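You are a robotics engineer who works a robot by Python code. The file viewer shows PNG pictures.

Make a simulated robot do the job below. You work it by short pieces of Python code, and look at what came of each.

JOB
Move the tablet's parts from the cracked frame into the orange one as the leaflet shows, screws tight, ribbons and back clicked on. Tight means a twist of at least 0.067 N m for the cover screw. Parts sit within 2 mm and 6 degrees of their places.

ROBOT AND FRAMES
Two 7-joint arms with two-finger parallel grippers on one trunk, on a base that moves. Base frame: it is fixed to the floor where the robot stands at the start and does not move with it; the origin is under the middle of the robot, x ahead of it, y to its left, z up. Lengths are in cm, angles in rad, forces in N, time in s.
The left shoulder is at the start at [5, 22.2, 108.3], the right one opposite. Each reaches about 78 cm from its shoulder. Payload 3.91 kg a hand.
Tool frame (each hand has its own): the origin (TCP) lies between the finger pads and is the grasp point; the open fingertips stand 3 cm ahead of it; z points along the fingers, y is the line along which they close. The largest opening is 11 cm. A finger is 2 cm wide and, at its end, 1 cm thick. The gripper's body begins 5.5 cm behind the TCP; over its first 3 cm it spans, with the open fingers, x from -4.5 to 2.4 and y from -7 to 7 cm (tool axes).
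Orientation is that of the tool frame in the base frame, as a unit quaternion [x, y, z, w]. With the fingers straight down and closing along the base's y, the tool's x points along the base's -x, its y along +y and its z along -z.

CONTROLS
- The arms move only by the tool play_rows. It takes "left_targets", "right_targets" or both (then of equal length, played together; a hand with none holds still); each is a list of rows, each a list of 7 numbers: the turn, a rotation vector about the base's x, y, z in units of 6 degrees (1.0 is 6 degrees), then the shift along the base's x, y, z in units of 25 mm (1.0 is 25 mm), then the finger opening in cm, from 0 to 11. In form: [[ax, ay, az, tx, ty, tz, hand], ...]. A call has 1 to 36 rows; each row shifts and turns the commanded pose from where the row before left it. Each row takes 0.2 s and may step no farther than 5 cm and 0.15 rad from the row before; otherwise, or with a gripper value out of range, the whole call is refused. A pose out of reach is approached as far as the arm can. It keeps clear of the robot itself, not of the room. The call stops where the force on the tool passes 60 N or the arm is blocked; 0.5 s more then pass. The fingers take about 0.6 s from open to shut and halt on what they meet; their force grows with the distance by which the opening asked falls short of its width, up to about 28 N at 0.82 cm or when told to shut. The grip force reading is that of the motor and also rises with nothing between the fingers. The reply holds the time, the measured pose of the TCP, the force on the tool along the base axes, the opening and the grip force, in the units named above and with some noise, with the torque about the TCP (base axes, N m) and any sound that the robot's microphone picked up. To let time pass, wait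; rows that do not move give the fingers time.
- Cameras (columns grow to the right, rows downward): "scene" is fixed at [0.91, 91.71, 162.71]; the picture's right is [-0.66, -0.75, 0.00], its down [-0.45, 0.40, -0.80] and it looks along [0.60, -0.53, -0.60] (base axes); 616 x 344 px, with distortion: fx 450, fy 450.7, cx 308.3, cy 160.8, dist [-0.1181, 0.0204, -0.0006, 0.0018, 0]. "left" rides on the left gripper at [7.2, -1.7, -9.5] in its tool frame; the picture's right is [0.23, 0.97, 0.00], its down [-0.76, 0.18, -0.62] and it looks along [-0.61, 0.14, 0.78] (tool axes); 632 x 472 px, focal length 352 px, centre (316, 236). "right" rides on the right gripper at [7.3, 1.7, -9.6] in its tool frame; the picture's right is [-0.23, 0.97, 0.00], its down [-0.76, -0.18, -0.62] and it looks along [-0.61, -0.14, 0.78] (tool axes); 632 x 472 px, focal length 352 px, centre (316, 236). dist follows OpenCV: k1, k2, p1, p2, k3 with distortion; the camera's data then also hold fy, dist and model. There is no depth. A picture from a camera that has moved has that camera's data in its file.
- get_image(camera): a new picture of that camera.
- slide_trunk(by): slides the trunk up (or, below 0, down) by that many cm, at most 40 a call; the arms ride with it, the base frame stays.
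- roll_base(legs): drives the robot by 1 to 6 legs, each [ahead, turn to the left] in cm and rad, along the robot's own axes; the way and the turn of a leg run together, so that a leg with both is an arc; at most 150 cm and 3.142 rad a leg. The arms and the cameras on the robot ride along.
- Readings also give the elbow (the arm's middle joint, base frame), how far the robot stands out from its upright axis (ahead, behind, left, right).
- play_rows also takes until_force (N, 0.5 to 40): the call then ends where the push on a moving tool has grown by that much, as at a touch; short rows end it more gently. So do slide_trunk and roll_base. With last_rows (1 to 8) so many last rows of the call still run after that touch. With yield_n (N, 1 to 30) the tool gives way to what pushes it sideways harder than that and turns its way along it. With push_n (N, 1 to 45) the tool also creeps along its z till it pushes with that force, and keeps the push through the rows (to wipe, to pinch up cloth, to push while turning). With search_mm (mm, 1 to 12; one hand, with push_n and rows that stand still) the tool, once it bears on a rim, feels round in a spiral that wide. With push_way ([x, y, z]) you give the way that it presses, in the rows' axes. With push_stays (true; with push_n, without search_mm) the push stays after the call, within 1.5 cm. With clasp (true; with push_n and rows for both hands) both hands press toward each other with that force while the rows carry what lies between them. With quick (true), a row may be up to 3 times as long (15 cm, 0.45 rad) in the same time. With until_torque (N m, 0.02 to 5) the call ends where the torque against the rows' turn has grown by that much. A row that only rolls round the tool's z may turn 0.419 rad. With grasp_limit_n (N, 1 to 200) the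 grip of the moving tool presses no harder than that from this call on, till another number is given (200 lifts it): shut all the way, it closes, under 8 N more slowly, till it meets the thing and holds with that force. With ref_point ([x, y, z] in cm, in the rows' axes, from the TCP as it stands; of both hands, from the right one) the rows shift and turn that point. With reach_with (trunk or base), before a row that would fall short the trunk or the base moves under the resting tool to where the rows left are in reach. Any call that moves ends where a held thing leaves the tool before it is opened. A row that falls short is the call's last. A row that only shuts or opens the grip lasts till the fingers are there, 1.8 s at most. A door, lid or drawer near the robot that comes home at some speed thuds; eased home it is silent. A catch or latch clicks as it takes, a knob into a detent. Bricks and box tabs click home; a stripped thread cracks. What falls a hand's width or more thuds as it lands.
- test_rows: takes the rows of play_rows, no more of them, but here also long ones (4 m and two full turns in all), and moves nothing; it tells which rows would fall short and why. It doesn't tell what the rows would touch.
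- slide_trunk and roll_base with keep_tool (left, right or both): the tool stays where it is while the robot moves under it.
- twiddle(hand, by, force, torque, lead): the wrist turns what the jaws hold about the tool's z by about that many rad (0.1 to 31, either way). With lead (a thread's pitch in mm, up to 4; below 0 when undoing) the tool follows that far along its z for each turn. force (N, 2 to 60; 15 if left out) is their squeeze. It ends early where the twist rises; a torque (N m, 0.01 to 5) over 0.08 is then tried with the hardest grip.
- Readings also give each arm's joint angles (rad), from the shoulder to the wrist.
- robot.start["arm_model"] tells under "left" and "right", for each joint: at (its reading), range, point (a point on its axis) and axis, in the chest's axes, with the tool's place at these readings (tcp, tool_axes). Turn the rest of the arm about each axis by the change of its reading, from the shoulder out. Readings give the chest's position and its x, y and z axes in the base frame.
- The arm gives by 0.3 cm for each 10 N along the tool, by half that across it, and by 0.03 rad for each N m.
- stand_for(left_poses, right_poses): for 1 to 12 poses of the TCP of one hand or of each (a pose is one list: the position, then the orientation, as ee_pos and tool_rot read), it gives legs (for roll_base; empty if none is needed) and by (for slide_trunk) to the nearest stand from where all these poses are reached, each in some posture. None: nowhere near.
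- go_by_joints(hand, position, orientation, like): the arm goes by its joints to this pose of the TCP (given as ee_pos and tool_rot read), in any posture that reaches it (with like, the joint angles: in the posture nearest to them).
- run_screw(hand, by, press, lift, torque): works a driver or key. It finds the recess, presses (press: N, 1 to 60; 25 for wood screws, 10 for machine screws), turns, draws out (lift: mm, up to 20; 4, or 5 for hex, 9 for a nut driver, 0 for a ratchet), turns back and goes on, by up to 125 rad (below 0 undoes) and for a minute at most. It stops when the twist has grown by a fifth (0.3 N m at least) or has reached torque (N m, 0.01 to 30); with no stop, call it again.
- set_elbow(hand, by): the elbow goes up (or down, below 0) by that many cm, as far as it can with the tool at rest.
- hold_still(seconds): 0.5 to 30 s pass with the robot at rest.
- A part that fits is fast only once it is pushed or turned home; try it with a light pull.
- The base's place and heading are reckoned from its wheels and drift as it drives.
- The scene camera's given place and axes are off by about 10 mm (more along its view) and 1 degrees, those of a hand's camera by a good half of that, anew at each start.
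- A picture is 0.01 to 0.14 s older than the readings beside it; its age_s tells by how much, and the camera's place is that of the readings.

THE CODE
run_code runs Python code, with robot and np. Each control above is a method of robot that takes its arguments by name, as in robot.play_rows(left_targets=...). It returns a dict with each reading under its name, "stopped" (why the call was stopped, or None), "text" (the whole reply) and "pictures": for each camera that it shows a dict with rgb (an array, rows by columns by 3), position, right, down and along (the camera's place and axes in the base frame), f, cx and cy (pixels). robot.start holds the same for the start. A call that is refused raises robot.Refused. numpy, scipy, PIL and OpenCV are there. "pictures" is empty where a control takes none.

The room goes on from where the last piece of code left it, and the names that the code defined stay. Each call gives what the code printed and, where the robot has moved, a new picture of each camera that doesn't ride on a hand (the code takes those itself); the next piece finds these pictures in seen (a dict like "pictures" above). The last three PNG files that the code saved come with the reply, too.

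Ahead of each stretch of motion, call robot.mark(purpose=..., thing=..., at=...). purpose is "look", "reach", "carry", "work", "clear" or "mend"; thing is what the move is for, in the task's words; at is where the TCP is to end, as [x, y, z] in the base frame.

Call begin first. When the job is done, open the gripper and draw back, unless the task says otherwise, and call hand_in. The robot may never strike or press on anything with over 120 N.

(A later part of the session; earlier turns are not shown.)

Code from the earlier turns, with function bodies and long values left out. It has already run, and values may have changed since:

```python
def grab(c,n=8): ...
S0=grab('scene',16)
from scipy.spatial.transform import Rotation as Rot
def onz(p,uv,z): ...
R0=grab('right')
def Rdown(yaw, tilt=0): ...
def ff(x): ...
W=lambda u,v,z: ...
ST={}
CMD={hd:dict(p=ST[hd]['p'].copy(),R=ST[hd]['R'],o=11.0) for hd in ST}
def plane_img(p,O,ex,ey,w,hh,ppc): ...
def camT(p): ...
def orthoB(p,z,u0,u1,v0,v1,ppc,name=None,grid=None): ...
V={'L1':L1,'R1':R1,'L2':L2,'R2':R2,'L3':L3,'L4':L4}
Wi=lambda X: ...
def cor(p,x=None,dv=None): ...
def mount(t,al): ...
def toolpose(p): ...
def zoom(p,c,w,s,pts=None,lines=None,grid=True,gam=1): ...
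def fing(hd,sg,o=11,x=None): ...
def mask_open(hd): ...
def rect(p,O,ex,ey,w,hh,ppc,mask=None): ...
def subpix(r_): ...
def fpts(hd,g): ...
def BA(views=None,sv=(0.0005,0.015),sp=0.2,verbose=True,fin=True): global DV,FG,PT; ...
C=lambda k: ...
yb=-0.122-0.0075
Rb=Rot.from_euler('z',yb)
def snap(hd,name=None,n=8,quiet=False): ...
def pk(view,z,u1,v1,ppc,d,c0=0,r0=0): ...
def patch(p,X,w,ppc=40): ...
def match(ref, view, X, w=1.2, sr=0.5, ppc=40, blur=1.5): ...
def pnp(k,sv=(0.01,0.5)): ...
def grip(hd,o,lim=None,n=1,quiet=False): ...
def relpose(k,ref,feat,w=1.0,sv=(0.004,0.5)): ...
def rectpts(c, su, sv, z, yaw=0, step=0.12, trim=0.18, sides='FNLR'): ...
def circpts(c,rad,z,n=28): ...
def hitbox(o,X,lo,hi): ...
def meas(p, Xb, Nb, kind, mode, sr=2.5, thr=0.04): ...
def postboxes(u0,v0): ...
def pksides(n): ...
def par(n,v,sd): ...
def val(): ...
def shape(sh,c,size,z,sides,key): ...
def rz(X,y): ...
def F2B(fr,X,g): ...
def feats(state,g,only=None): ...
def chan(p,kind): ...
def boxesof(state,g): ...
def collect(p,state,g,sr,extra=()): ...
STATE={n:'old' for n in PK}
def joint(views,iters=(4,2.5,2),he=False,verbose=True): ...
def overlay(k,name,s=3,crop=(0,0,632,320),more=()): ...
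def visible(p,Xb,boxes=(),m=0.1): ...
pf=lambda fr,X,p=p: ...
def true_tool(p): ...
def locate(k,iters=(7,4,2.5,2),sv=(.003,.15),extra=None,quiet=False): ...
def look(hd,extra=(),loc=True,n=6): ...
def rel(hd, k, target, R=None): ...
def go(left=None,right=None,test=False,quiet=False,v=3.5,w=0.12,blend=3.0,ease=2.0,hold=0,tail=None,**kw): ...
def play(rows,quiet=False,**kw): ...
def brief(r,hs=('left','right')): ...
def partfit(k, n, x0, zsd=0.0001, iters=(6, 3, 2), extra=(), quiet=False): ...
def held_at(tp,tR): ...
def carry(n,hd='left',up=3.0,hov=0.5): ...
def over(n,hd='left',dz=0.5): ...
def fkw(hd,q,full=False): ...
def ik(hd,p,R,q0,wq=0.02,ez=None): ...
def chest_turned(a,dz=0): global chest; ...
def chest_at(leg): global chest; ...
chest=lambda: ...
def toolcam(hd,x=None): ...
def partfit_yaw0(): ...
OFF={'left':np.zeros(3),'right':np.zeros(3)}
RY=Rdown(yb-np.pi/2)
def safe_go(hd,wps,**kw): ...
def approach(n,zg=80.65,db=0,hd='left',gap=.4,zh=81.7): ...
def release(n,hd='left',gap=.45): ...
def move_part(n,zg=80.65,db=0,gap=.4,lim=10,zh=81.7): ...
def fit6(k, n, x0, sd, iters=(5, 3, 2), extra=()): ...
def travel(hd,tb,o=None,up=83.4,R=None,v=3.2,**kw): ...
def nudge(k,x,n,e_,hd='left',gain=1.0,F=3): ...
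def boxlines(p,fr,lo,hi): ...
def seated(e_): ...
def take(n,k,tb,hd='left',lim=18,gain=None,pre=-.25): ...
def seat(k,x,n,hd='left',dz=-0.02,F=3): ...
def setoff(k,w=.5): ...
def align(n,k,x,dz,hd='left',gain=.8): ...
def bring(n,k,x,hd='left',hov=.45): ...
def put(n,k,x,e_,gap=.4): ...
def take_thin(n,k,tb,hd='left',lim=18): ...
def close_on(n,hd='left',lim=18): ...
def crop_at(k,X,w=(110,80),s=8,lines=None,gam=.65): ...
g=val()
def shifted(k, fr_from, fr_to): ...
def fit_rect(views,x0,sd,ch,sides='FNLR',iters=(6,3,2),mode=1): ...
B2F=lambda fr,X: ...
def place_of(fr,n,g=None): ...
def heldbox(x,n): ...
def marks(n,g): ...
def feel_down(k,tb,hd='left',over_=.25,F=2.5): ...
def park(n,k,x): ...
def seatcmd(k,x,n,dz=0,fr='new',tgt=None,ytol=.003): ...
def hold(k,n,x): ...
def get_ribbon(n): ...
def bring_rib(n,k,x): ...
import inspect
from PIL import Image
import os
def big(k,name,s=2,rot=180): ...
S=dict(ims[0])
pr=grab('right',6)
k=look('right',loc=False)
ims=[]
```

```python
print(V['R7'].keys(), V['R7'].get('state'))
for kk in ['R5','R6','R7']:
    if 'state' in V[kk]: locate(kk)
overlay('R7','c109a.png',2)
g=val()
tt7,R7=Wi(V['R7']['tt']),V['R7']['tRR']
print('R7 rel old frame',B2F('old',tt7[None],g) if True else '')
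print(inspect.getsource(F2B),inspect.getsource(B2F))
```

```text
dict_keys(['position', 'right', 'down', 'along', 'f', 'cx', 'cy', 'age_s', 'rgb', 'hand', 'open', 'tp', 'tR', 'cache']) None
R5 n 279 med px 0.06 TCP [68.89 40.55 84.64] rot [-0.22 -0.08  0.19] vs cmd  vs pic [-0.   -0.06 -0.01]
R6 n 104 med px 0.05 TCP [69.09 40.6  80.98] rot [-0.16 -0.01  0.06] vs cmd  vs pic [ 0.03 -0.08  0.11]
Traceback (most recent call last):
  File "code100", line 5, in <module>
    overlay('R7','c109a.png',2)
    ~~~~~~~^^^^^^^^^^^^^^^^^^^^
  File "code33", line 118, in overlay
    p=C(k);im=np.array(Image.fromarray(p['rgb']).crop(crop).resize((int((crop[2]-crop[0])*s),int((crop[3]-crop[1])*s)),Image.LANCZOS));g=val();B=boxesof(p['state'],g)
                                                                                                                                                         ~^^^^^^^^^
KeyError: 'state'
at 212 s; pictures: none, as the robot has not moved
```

```python
COVBOX=lambda fr,dz=0:[((val()[fr+'U']+1.7,val()[fr+'V']-6.55,78.25+dz),(val()[fr+'U']+7.2,val()[fr+'V']+6.55,78.45+dz)),((val()[fr+'U']+3.6,val()[fr+'V']-3.55,78.4+dz),(val()[fr+'U']+5.3,val()[fr+'V']+3.55,78.8+dz))]
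for kk,dz in [('R7',0),('R8',1.)]:
    V[kk]['state']=dict(V['R6']['state']);V[kk]['extra']=COVBOX('old',dz)+[((66.3,35,78),(63,46,78.3))][:0]
    locate(kk)
overlay('R7','c109a.png',2)
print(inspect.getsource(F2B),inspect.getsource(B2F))
# holes in hand from the picture against the bright floor
p=V['R108'];lum=p['rgb'].astype(float).mean(2)
def blob(im,c,rad,bright=True):
    y,x=np.mgrid[int(c[1])-rad:int(c[1])+rad+1,int(c[0])-rad:int(c[0])+rad+1];w=im[y,x] if bright else -im[y,x]
    lo,hi=np.percentile(w,25),np.percentile(w,98);w=np.clip((w-lo)/(hi-lo),0,1);w[w<.12]=0
    return np.array([(w*x).sum()/w.sum(),(w*y).sum()/w.sum()]),w.sum()
f=lambda X,Y:(420-(X-560)/2-.5,320-(Y-640)/2-.5)
HP={}
for nm,c,rad in [('FR',f(639,731),7),('PR',f(725,717),7),('NR',f(808,704),6),('NL',f(1015,1234),12)]:
    HP[nm],a=blob(lum,c,rad);print(nm,HP[nm],a)
g=val()
for z in (78.3,78.35,78.4,78.45):
    print(z,{nm:np.round(B2F('old',Wi(onz(C('R7'),HP[nm],z))[None],g)[0][:2],3).tolist() for nm in HP})
```

```text
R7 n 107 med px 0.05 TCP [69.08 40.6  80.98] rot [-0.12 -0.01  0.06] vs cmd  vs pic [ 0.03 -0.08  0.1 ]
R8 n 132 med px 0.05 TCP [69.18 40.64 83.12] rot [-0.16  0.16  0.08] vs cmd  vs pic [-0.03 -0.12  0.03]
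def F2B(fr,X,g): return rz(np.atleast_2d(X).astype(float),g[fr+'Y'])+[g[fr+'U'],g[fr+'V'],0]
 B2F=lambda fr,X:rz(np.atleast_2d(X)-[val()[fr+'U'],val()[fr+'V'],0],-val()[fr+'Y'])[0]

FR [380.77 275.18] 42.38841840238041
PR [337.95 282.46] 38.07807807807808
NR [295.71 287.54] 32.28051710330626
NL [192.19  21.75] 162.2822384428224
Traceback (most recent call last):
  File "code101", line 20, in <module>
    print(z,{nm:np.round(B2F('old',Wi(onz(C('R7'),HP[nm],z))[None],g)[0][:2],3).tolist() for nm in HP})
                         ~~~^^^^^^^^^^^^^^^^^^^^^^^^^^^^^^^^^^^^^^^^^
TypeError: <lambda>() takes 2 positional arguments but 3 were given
at 212 s; pictures: c109a.png
```

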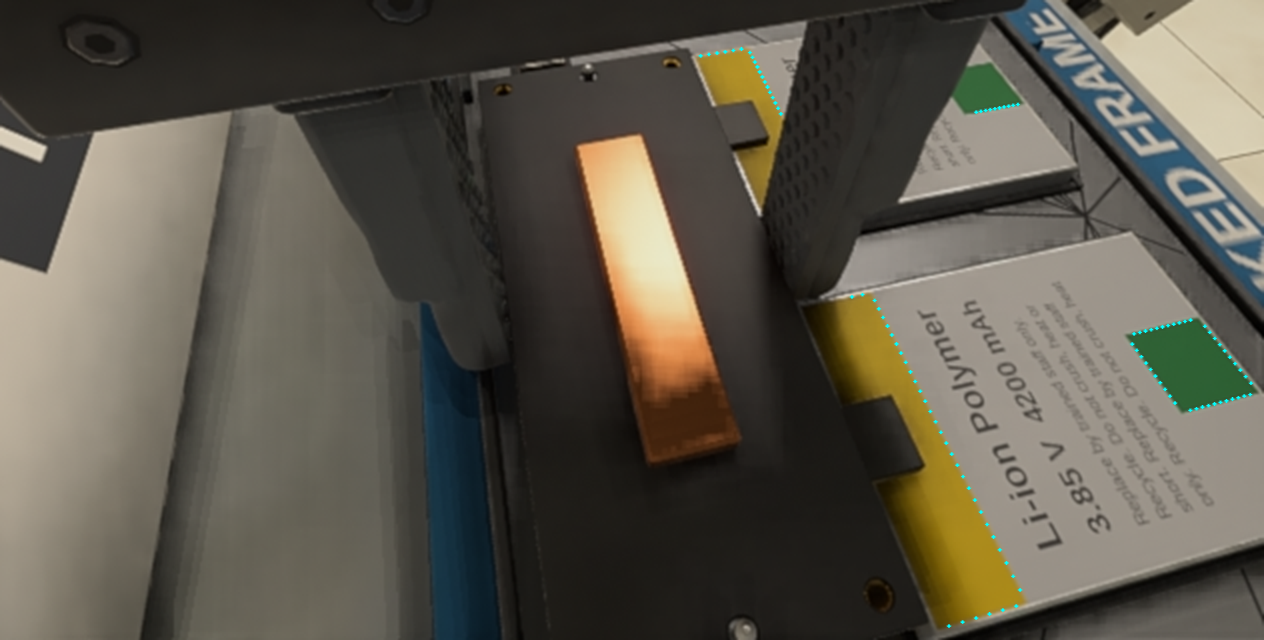

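```python
for z in (78.25,78.3,78.35,78.4):
    print(z,{nm:np.round(B2F('old',Wi(onz(C('R7'),HP[nm],z)))[:2],3).tolist() for nm in HP})
tt7=B2F('old',Wi(V['R7']['tt']));print('TCP in old frame',tt7)
g=val();tcov=F2B('new',tt7,g)[0];print(tcov)
RLp=Rot.from_rotvec(Rb.apply([-np.radians(28),0,0]))*RY
print(Wi(RLp.apply([0,0,1])))
pl=CMD['left']['p']
wl=[(pl+[0,0,4],None,None,2.5),(W(66,40,87),RLp,8)]
wr=[(W(62,2,90),RY,None,8),(Rb.apply(tcov+[0,0,6]),RY,None,3),(Rb.apply(tcov+[0,0,2.2]),RY,None)]
t=go(left=wl,right=wr,test=True)
q=ST['right']['q']
for row in np.linspace(0,1,8):
    p_=CMD['right']['p']*(1-row)+row*Rb.apply(tcov+[0,0,2.2]);q,e=ik('right',p_,RY,q);print(q.round(2),round(e,3),Wi(fkw('right',q,True)[2][3]))
```

```text
78.25 {'FR': [6.623, -6.23], 'PR': [4.443, -6.253], 'NR': [2.256, -6.122], 'NL': [2.283, 5.979]}
78.3 {'FR': [6.621, -6.178], 'PR': [4.451, -6.2], 'NR': [2.272, -6.071], 'NL': [2.299, 5.982]}
78.35 {'FR': [6.62, -6.126], 'PR': [4.458, -6.148], 'NR': [2.288, -6.019], 'NL': [2.315, 5.985]}
78.4 {'FR': [6.619, -6.074], 'PR': [4.466, -6.096], 'NR': [2.305, -5.967], 'NL': [2.331, 5.988]}
TCP in old frame [ 4.51  0.05 80.98]
[69.19 12.61 80.98]
[ 0.   -0.47 -0.88]
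16 rows; every row is in reach
[ 1.89  1.81 -1.58  2.12 -1.47  1.87 -1.44] 0.0 [ 19.46 -24.08 106.29]
[ 1.85  1.68 -1.64  2.21 -1.47  1.76 -1.23] 0.0 [ 22.9  -25.19 107.43]
[ 1.8   1.5  -1.68  2.26 -1.48  1.66 -1.01] 0.0 [ 27.93 -25.97 108.61]
[ 1.75  1.29 -1.71  2.25 -1.51  1.57 -0.82] 0.0 [ 34.13 -25.72 109.41]
[ 1.69  1.07 -1.72  2.19 -1.55  1.5  -0.65] 0.0 [ 40.61 -24.04 109.56]
[ 1.64  0.85 -1.73  2.09 -1.58  1.46 -0.54] 0.0 [ 46.53 -21.01 109.09]
[ 1.6   0.63 -1.73  1.94 -1.61  1.43 -0.47] 0.0 [ 51.43 -16.96 108.19]
[ 1.55  0.43 -1.73  1.75 -1.62  1.41 -0.44] 0.0 [ 55.19 -12.16 107.02]
at 212 s; pictures: scene
```

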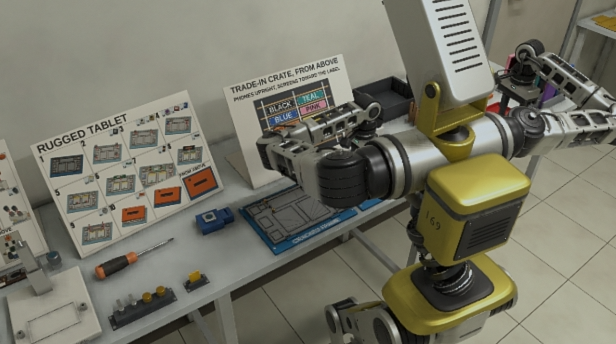

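```python
robot.mark(purpose='carry',thing='cover',at=Rb.apply(tcov).tolist())
r=go(left=wl,right=wr,v=3.0,ease=3)
STATE['cover']='hand'
k=look('right',extra=COVBOX('new',2.2));kl=look('left',extra=COVBOX('new',2.2),loc=False)
overlay(k,'c110a.png',2);big(kl,'c110b.png')
```

```text
left read [66.04 40.07 87.28] F [-0.2  0.5  0.1] T [0.04, -0.02, 0.02] open 7.92 gf 0.0 t 216.0
right read [69.08 12.48 83.13] F [-0.1  0.7  1.1] T [0.01, 0.07, 0.02] open 5.44 gf 11.8 t 216.0
R109 n 114 med px 0.04 TCP [69.09 12.46 83.28] rot [-0.19  0.   -0.04] vs cmd [-0.1  -0.15  0.11] vs pic [-0.07 -0.09  0.04]
at 216 s; pictures: scene, c110a.png, c110b.png
```

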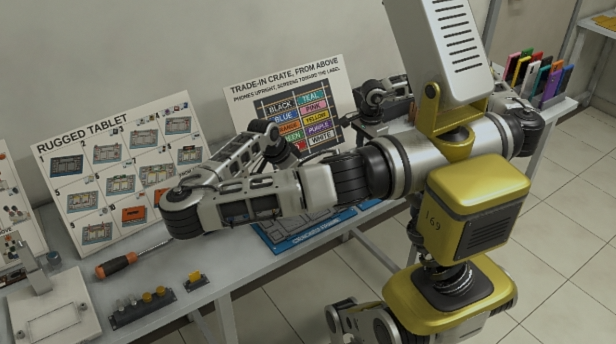

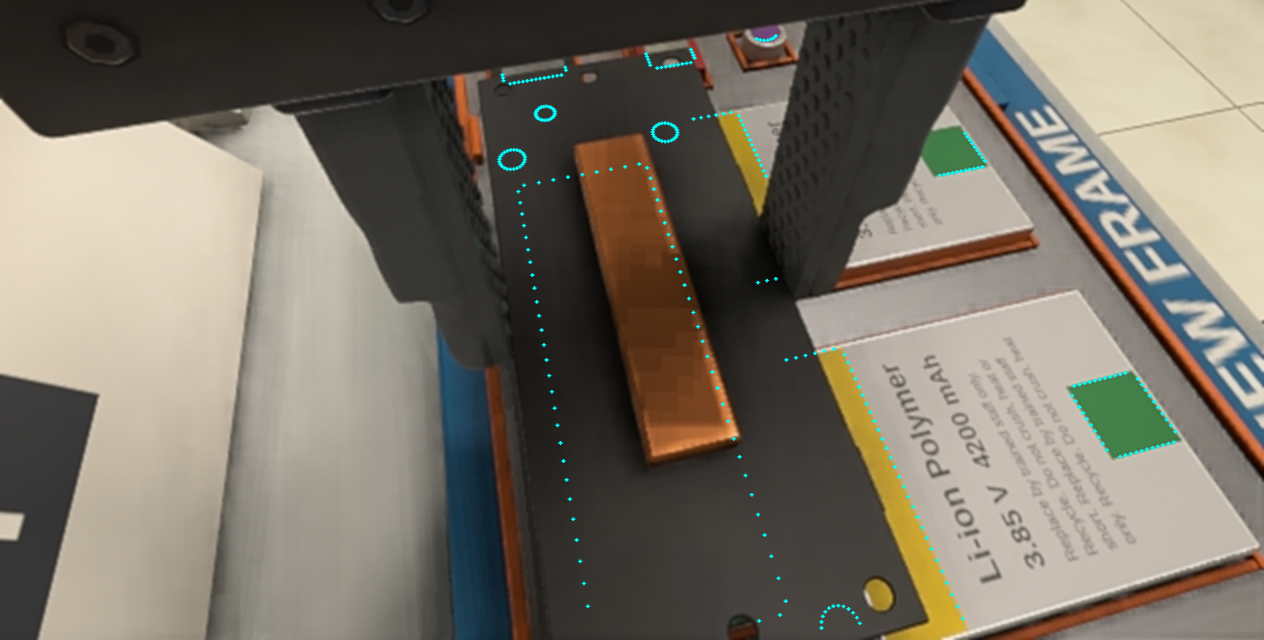

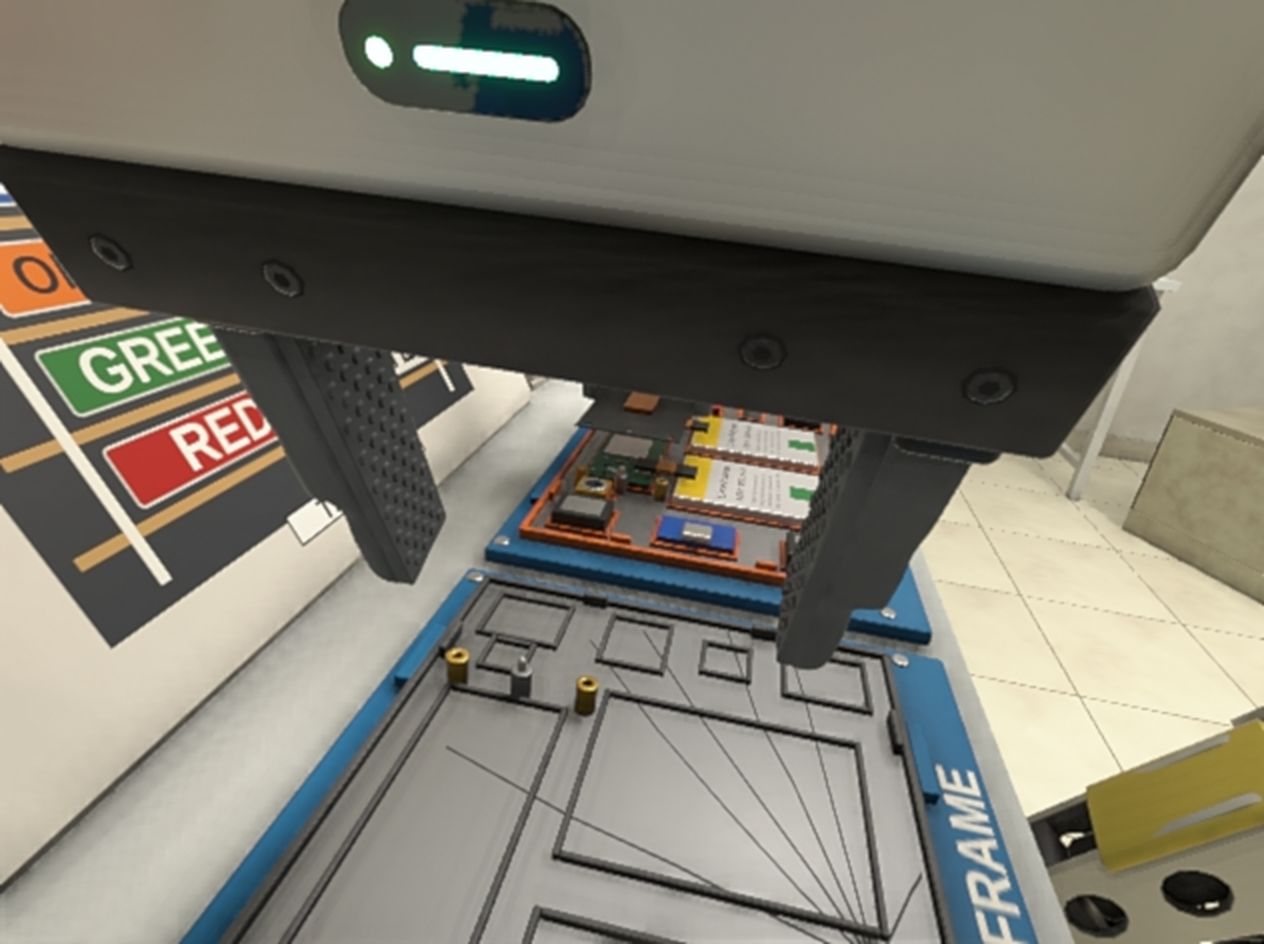

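```python
Rcov=Rot.from_euler('z',g['newY']-g['oldY'])*V['R7']['tRR']
c,Rc=rel('right',k,tcov+[0,0,.65],Rcov)
Rc=CMD['right']['R'] if np.degrees((Rc*CMD['right']['R'].inv()).magnitude())<.25 else Rc
r=go(right=[(c,Rc,None)],v=.6,ease=1,until_force=3)
k=look('right',extra=COVBOX('new',.65));print(tcov-Wi(V[k]['tt']),np.degrees(Wi((Rcov*V[k]['tRR'].inv()).as_rotvec())))
ims=[np.array(Image.fromarray(V[kk]['rgb']).crop((140,0,420,320)).resize((700,800),Image.LANCZOS).rotate(180)) for kk in ['R7',k]]
Image.fromarray((255*(np.hstack(ims)/255.)**.7).astype(np.uint8)).save('c111a.png')
```

```text
right read [69.11 12.65 81.66] F [-0.5  0.3 -1.3] T [-0.02, 0.01, 0.03] open 5.44 gf 12.1 t 217.2
R111 n 111 med px 0.04 TCP [69.21 12.66 81.66] rot [-0.19 -0.08 -0.07] vs cmd [-0.09 -0.1   0.14] vs pic [-0.02 -0.14 -0.01]
[-0.02 -0.05 -0.69] [0.07 0.07 0.09]
at 217 s; pictures: scene, c111a.png
```

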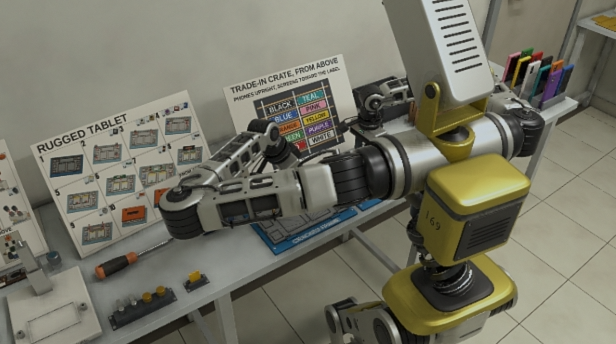

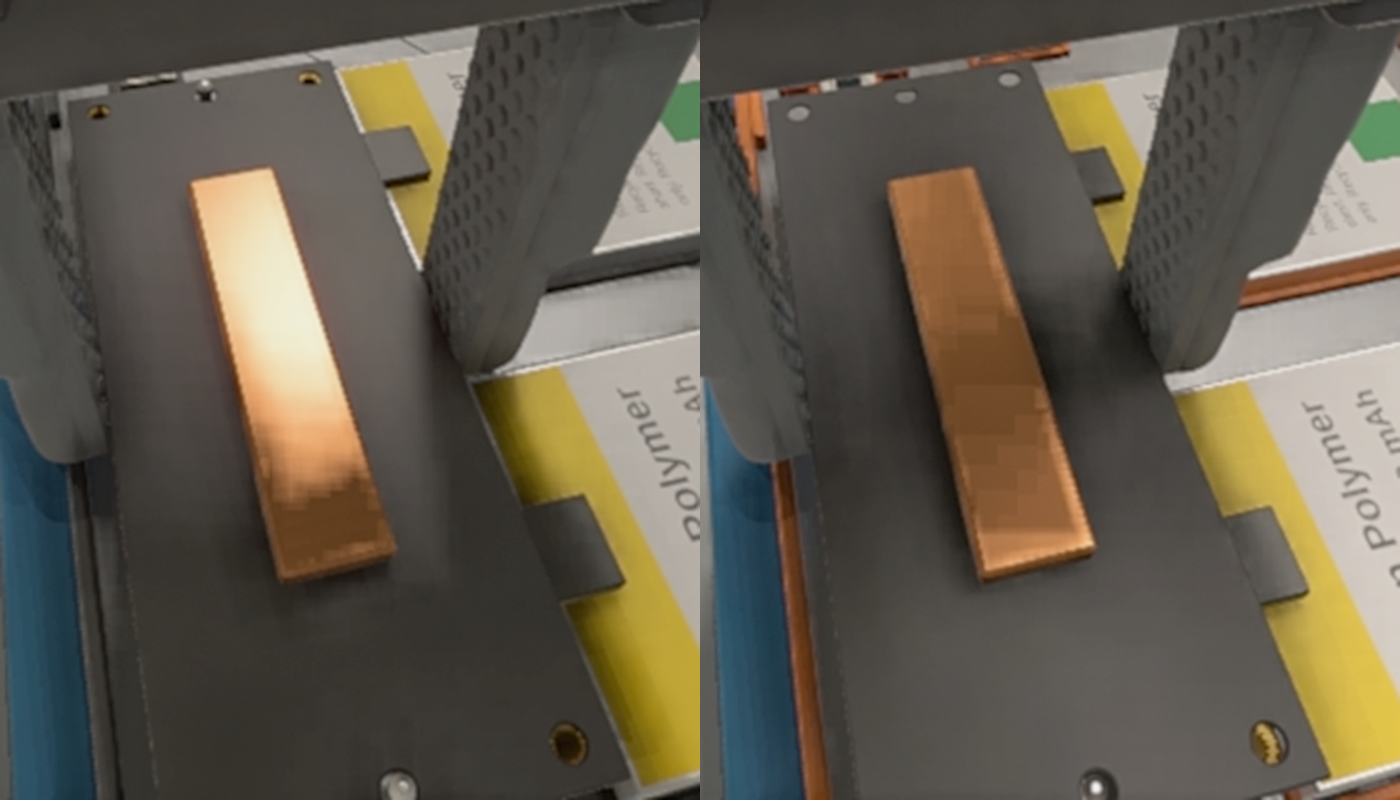

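```python
d=Rb.apply([-.01,-.035,0]);o=4.4
r=play({'right':[[0,0,0,d[0]/2.5,d[1]/2.5,-.14/2.5,o]]+[[0,0,0,0,0,-.12/2.5,o]]*3+[[0,0,0,0,0,-.07/2.5,o]]*3},until_force=2.5)
k=look('right',extra=COVBOX('new',.0));print(tcov-Wi(V[k]['tt']),np.degrees(Wi((Rcov*V[k]['tRR'].inv()).as_rotvec())))
ims=[np.array(Image.fromarray(V[kk]['rgb']).crop((140,0,420,320)).resize((700,800),Image.LANCZOS).rotate(180)) for kk in ['R7',k]]
Image.fromarray((255*(np.hstack(ims)/255.)**.7).astype(np.uint8)).save('c112a.png')
```

```text
right read [69.22 12.76 80.84] F [-0.3  0.2  0.5] T [0.01, 0.01, -0.02] open 5.44 gf 12.1 t 218.8
R112 n 97 med px 0.03 TCP [69.16 12.65 80.97] rot [-0.12 -0.06 -0.07] vs cmd [-0.12 -0.07  0.16] vs pic [-0.07 -0.26  0.06]
[ 0.03 -0.04  0.  ] [-0.    0.05  0.1 ]
at 219 s; pictures: scene, c112a.png
```

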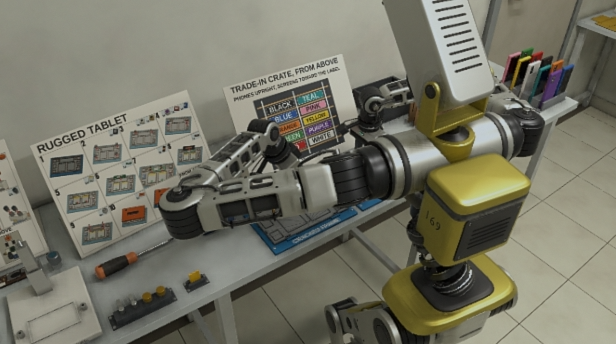

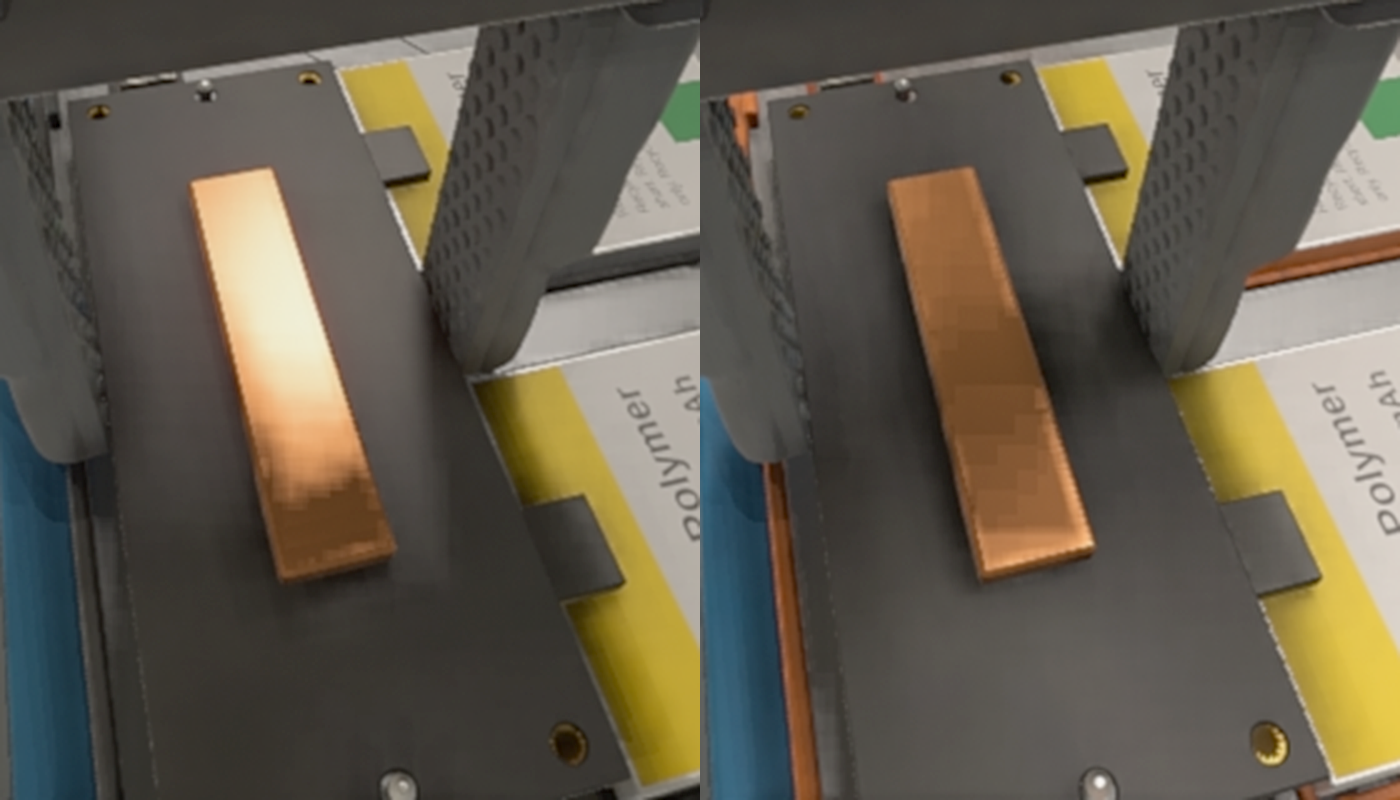

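```python
rows=[]
for kk in ['R7',k,'R108']:
    rows.append(np.hstack([zoom(V[kk],c,(36,36),9,grid=False,gam=.6)[::-1,::-1] for c in [HP['NL'],HP['NR'],HP['FR'],HP['PR']]]))
Image.fromarray(np.vstack(rows)).save('c113a.png')
```

```text
at 219 s; pictures: c113a.png
```

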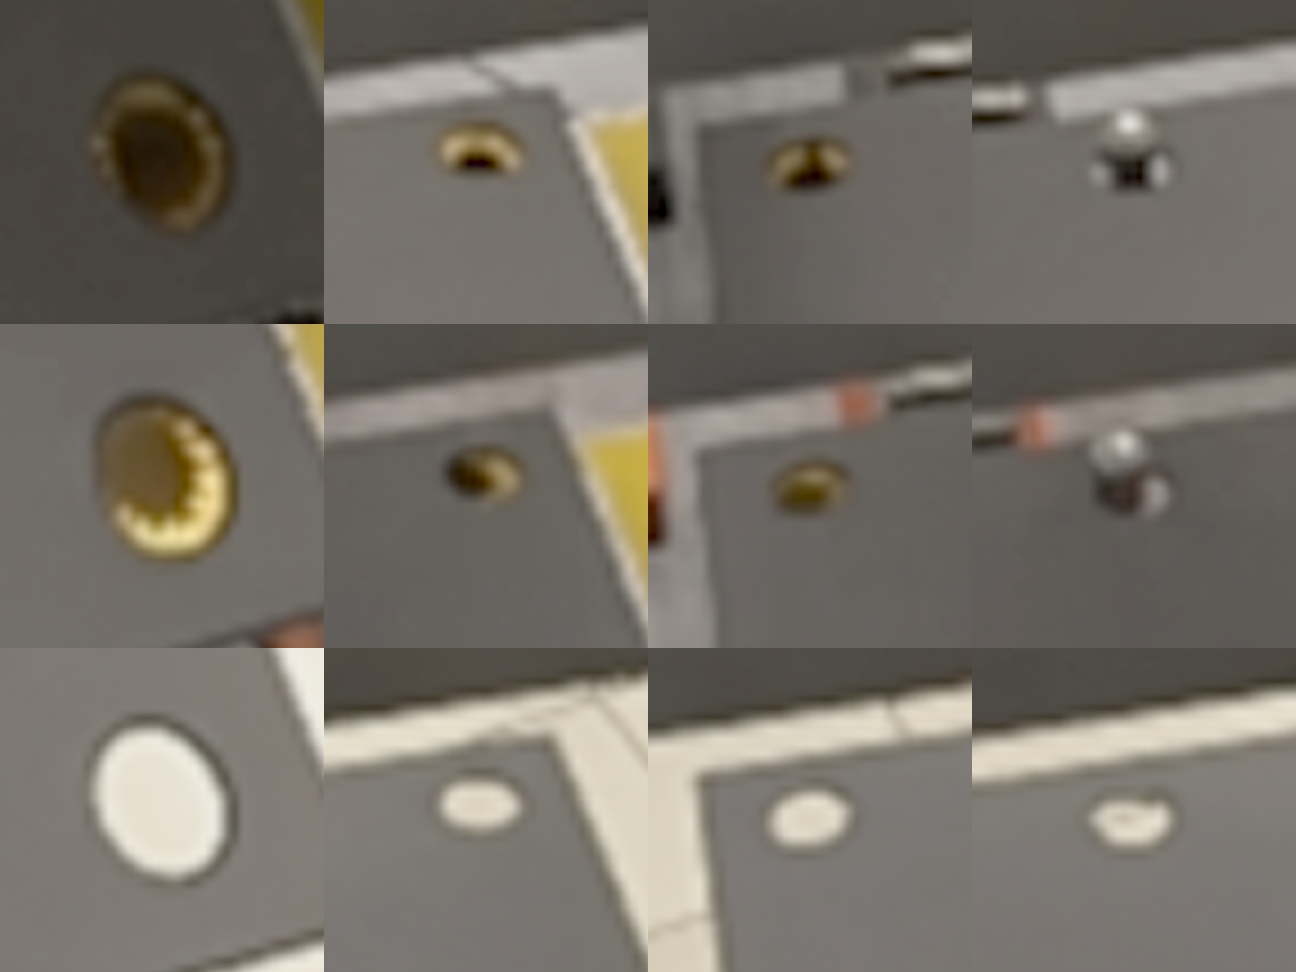

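```python
d=Rb.apply([.045,-.04,0]);o=4.4
r=play({'right':[[0,0,0,d[0]/2.5,d[1]/2.5,-.02/2.5,o]]})
k=look('right',extra=COVBOX('new',.0));print(tcov-Wi(V[k]['tt']),np.degrees(Wi((Rcov*V[k]['tRR'].inv()).as_rotvec())))
rows=[]
for kk in ['R7',k]:
    rows.append(np.hstack([zoom(V[kk],c,(36,36),9,grid=False,gam=.6)[::-1,::-1] for c in [HP['NL'],HP['NR'],HP['FR'],HP['PR']]]))
Image.fromarray(np.vstack(rows)).save('c114a.png')
```

```text
right read [69.21 12.65 80.75] F [-0.4  0.1  2.7] T [-0.02, 0.07, 0.0] open 5.44 gf 11.8 t 219.3
R113 n 96 med px 0.04 TCP [69.22 12.63 80.97] rot [-0.16 -0.06 -0.06] vs cmd [-0.11 -0.05  0.18] vs pic [-0.03 -0.21  0.06]
[-0.03 -0.02  0.  ] [0.03 0.05 0.09]
at 219 s; pictures: scene, c114a.png
```

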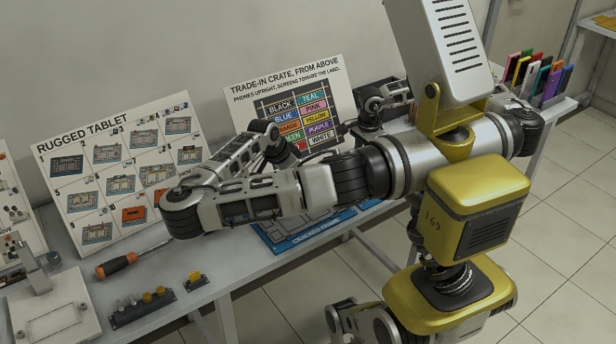

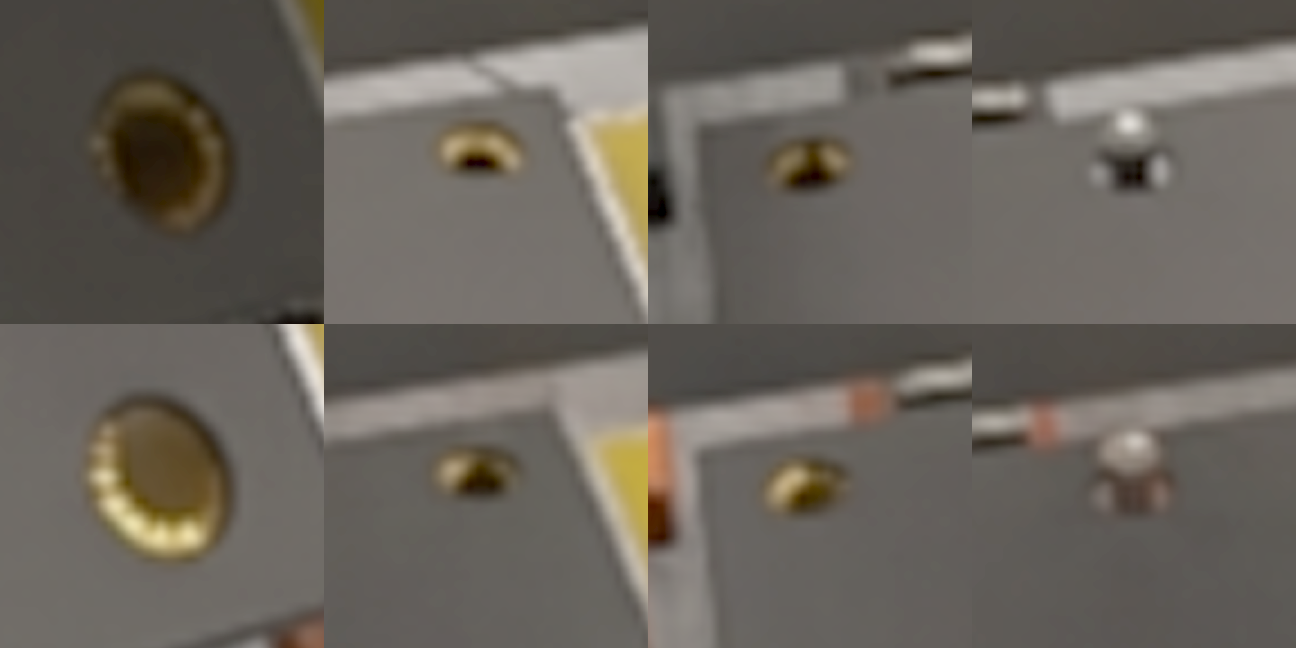

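```python
d=Rb.apply([-.012,-.055,0]);o=4.4
r=play({'right':[[0,0,0,d[0]/2.5,d[1]/2.5,.02/2.5,o]]})
k=look('right',extra=COVBOX('new',.0));print(tcov-Wi(V[k]['tt']),np.degrees(Wi((Rcov*V[k]['tRR'].inv()).as_rotvec())))
rows=[]
for kk in ['R7',k]:
    rows.append(np.hstack([zoom(V[kk],c,(36,36),9,grid=False,gam=.6)[::-1,::-1] for c in [HP['NL'],HP['NR'],HP['FR'],HP['PR']]]))
Image.fromarray(np.vstack(rows)).save('c115a.png')
```

```text
right read [69.15 12.63 80.84] F [ 0.7  0.3 -0.1] T [-0.02, 0.02, 0.0] open 5.44 gf 12.3 t 219.6
R114 n 108 med px 0.04 TCP [69.17 12.55 80.97] rot [-0.11 -0.06 -0.06] vs cmd [-0.15 -0.08  0.16] vs pic [-0.05 -0.19  0.04]
[0.02 0.06 0.  ] [-0.01  0.05  0.09]
at 220 s; pictures: scene, c115a.png
```

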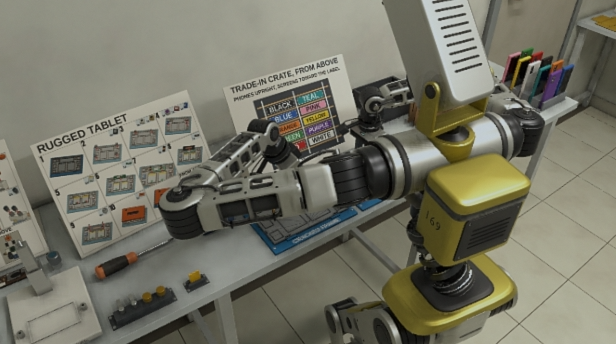

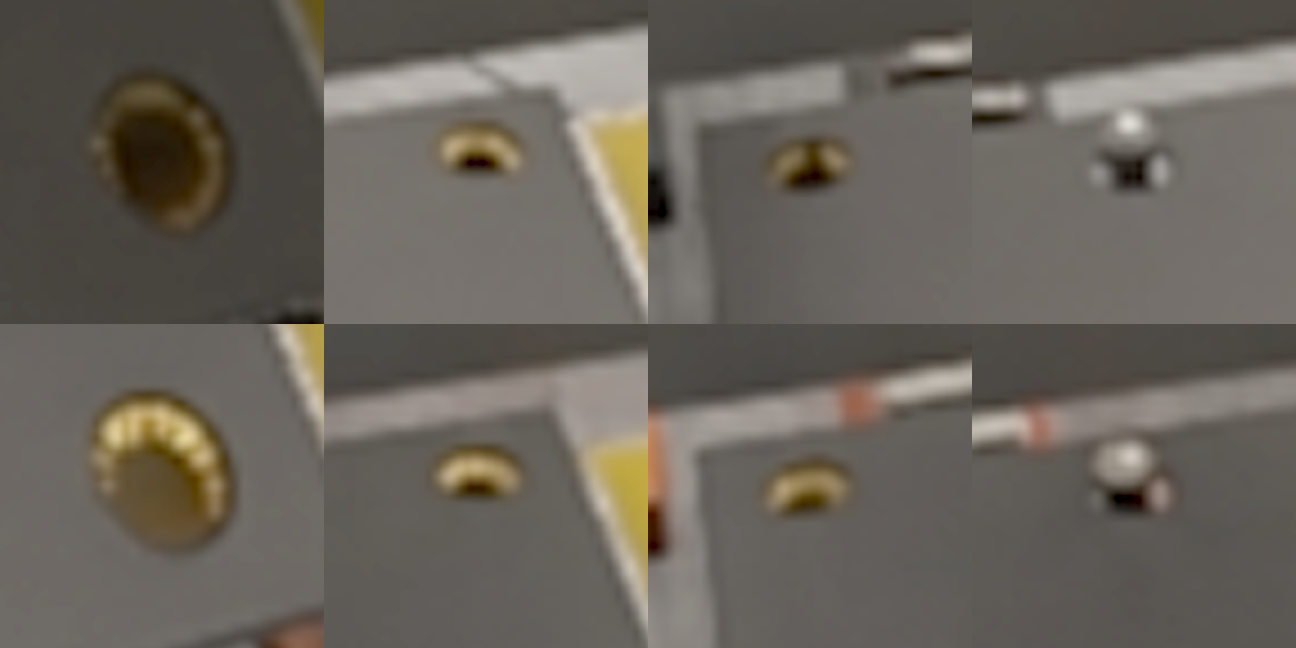

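```python
setoff(k,1.);print(OFF)
RS=Rdown(yb)
robot.mark(purpose='clear',thing='cover',at=(CMD['right']['p']+[0,0,3]).tolist())
grip('right',6.1,200)
STATE['cover']='new'
k=look('right',extra=COVBOX('new',.0))
rows=[]
for kk in ['R7',k]:
    rows.append(np.hstack([zoom(V[kk],c,(36,36),9,grid=False,gam=.6)[::-1,::-1] for c in [HP['NL'],HP['NR'],HP['FR'],HP['PR']]]))
Image.fromarray(np.vstack(rows)).save('c116a.png')
p0=CMD['right']['p']
tS=np.array([67.4,-4.4,83.0])
robot.mark(purpose='reach',thing='screw',at=W(67.4,-4.4,80.55).tolist())
wr=[(p0+[0,0,3.5],None,None,2),(Rb.apply(tS+[0,0,1.5])-OFF['right'],RS,2.0,2),(Rb.apply(tS)-OFF['right'],RS,2.0)]
safe_go('right',wr,v=3.0,w=.14,ease=3)
k=look('right',extra=COVBOX('new',.0));overlay(k,'c116b.png',2)
```

```text
{'left': array([ 0.03, -0.26,  0.04]), 'right': array([-0.16, -0.06,  0.16])}
right read [69.15 12.62 80.84] F [-0.1  0.2 -0.3] T [-0.05, 0.0, 0.04] open 6.14 gf 0.0 t 220.2
R115 n 105 med px 0.03 TCP [69.17 12.54 80.97] rot [-0.16 -0.07 -0.07] vs cmd [-0.15 -0.09  0.16] vs pic [-0.05 -0.19  0.04]
right read [67.42 -4.44 82.69] F [-0.2  0.4  0.1] T [-0.02, -0.03, 0.03] open 2.05 gf 0.2 t 223.8
R116 n 126 med px 0.12 TCP [67.17 -4.63 82.91] rot [ 0.25 -0.13 89.74] vs cmd [-0.38 -0.31  0.08] vs pic [-0.27 -0.32  0.08]
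at 224 s; pictures: scene, c116a.png, c116b.png
```

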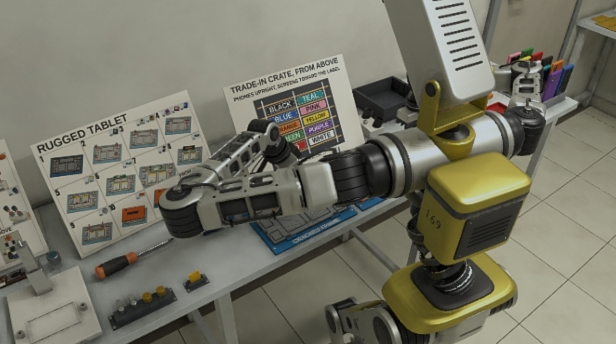

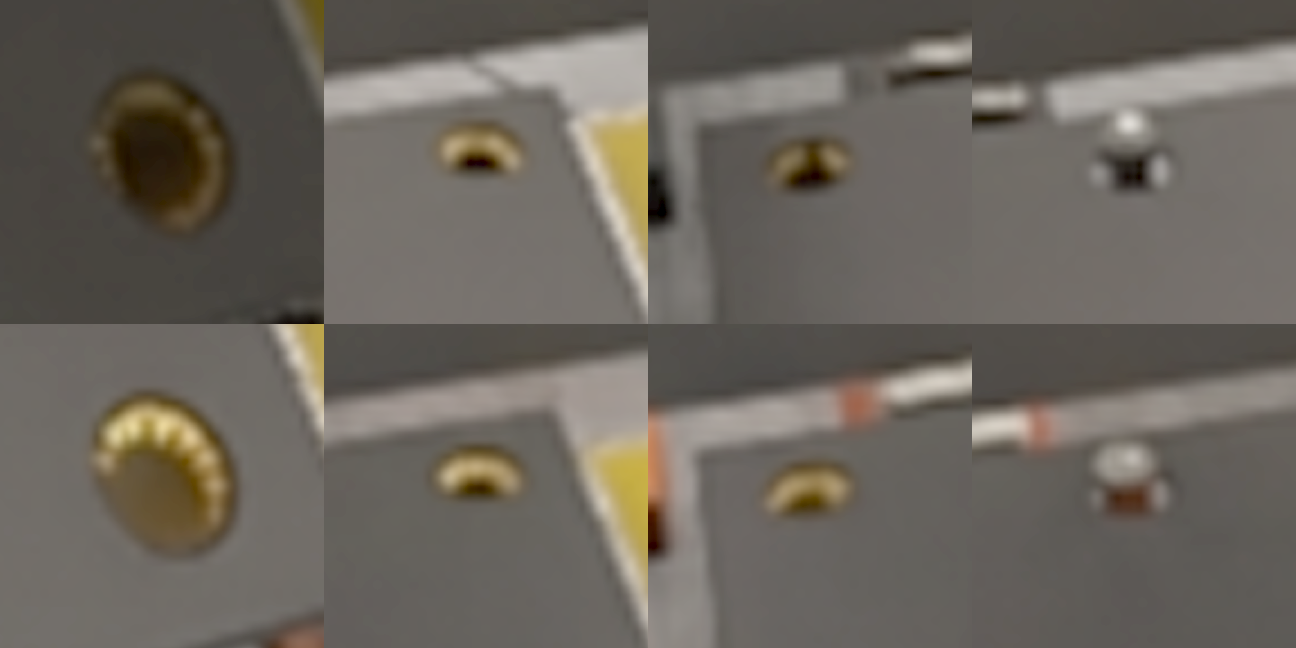

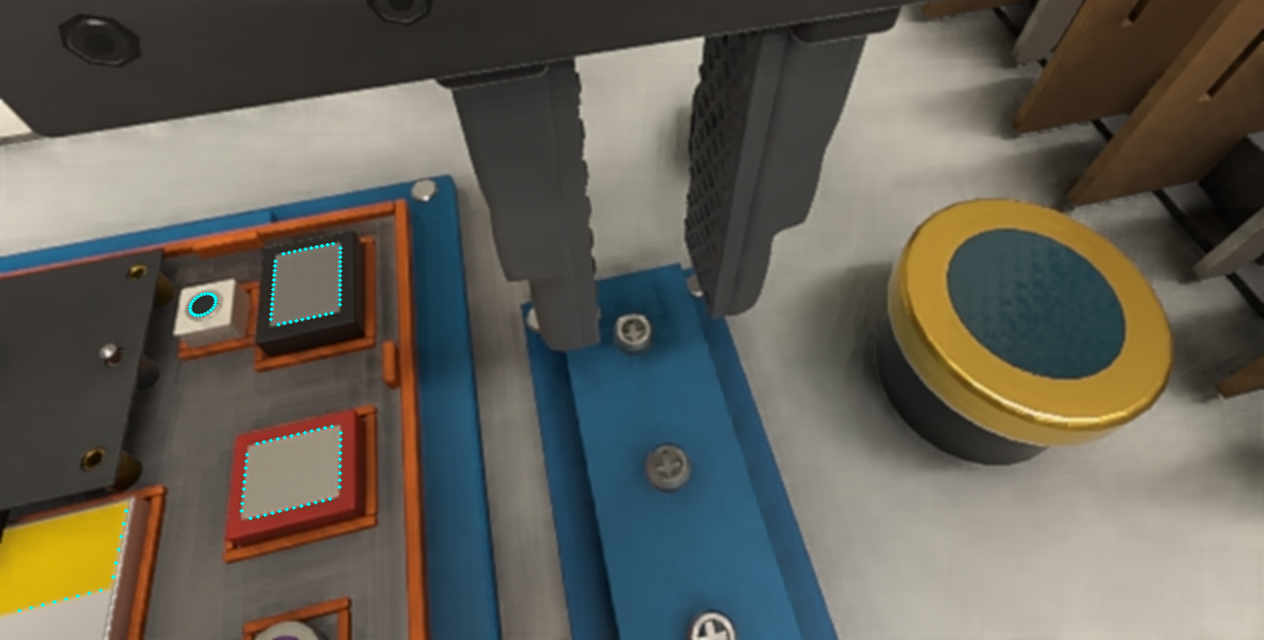

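```python
kR=look('right',extra=COVBOX('new',.0),n=16)
p=V[kR]
L=fing('right',1,ST['right']['o'])+fing('right',-1,ST['right']['o'])
Image.fromarray(zoom(p,(310,165),(150,110),8,lines=L,gam=.7)[::-1,::-1]).save('c117a.png')
Image.fromarray(np.hstack([zoom(p,c,(40,40),14,grid=True,gam=.8)[::-1,::-1] for c in [(315,153),(298,86)]])).save('c117b.png')
pl_=V['L89'] if 'L89' in V else None
print([ (kk,V[kk].get('open')) for kk in V if kk[0]=='R'])
```

```text
R117 n 126 med px 0.11 TCP [67.17 -4.63 82.91] rot [ 0.25 -0.13 89.74] vs cmd [-0.38 -0.31  0.08] vs pic [-0.27 -0.32  0.08]
[('R1', None), ('R2', None), ('R5', 7.0), ('R6', 6.0), ('R7', 5.44), ('R8', 5.44), ('R9', 5.44), ('R108', 5.44), ('R109', 5.44), ('R111', 5.44), ('R112', 5.44), ('R113', 5.44), ('R114', 5.44), ('R115', 6.14), ('R116', 2.05), ('R117', 2.05)]
at 224 s; pictures: c117a.png, c117b.png
```

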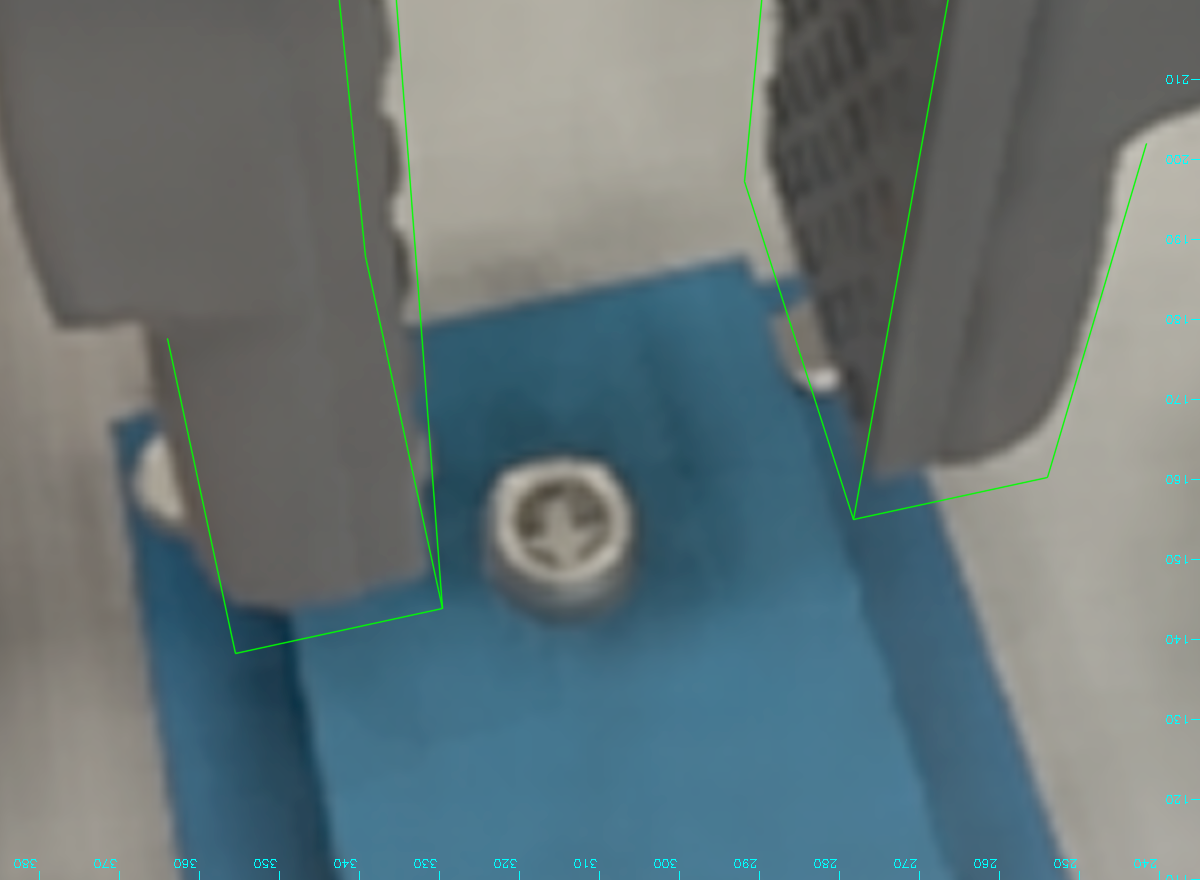

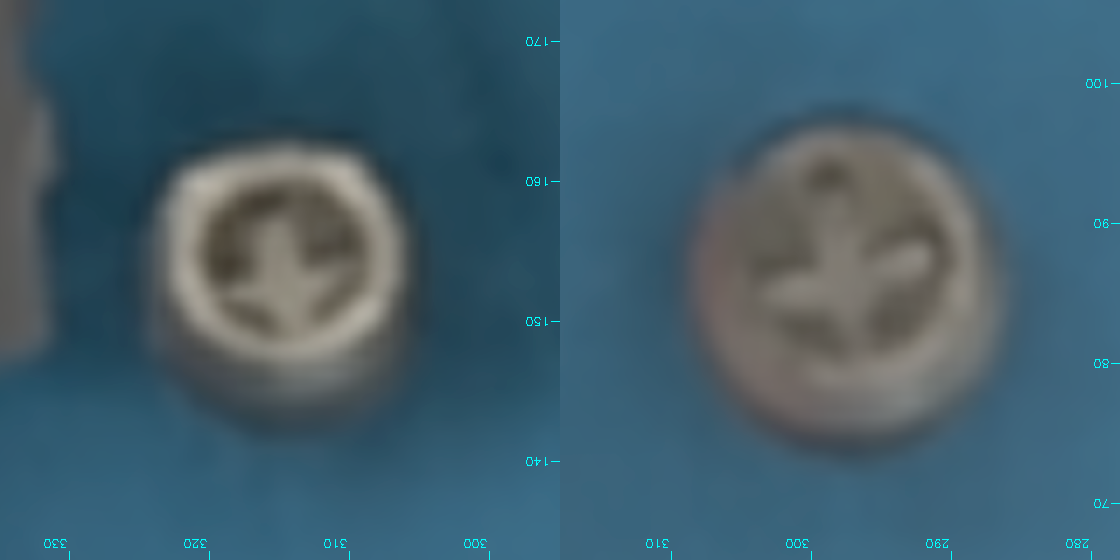

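```python
def padimg(k,sg,o,ppc=60,dy=0):
    hd=V[k]['hand'];c=toolcam(hd);c['rgb']=V[k]['rgb']
    im=plane_img(c,np.array([-2,sg*o/2+dy,-2.5]),np.array([1.,0,0]),np.array([0,0,1.]),4,6.2,ppc)
    im=(255*(im/255.)**.6).astype(np.uint8)
    for x in (-1,0,1): im[::5,int((x+2)*ppc)]=(0,255,255)
    for z in (-2,-1,0,1,2,3): im[int((z+2.5)*ppc),::5]=(0,255,255)
    return im
o11=10.95
print(robot.start['left_opening'],robot.start['right_opening'])
Image.fromarray(np.vstack([np.hstack([padimg('R2',1,11,70),padimg('R2',-1,11,70),padimg('R5',1,V['R5']['open'],70),padimg('R5',-1,V['R5']['open'],70)]),np.hstack([padimg('L4',1,11,70),padimg('L4',-1,11,70),padimg('L110',1,V['L110']['open'],70),padimg('L110',-1,V['L110']['open'],70)])])).save('c118a.png')
```

```text
11.0 10.99
at 224 s; pictures: c118a.png
```

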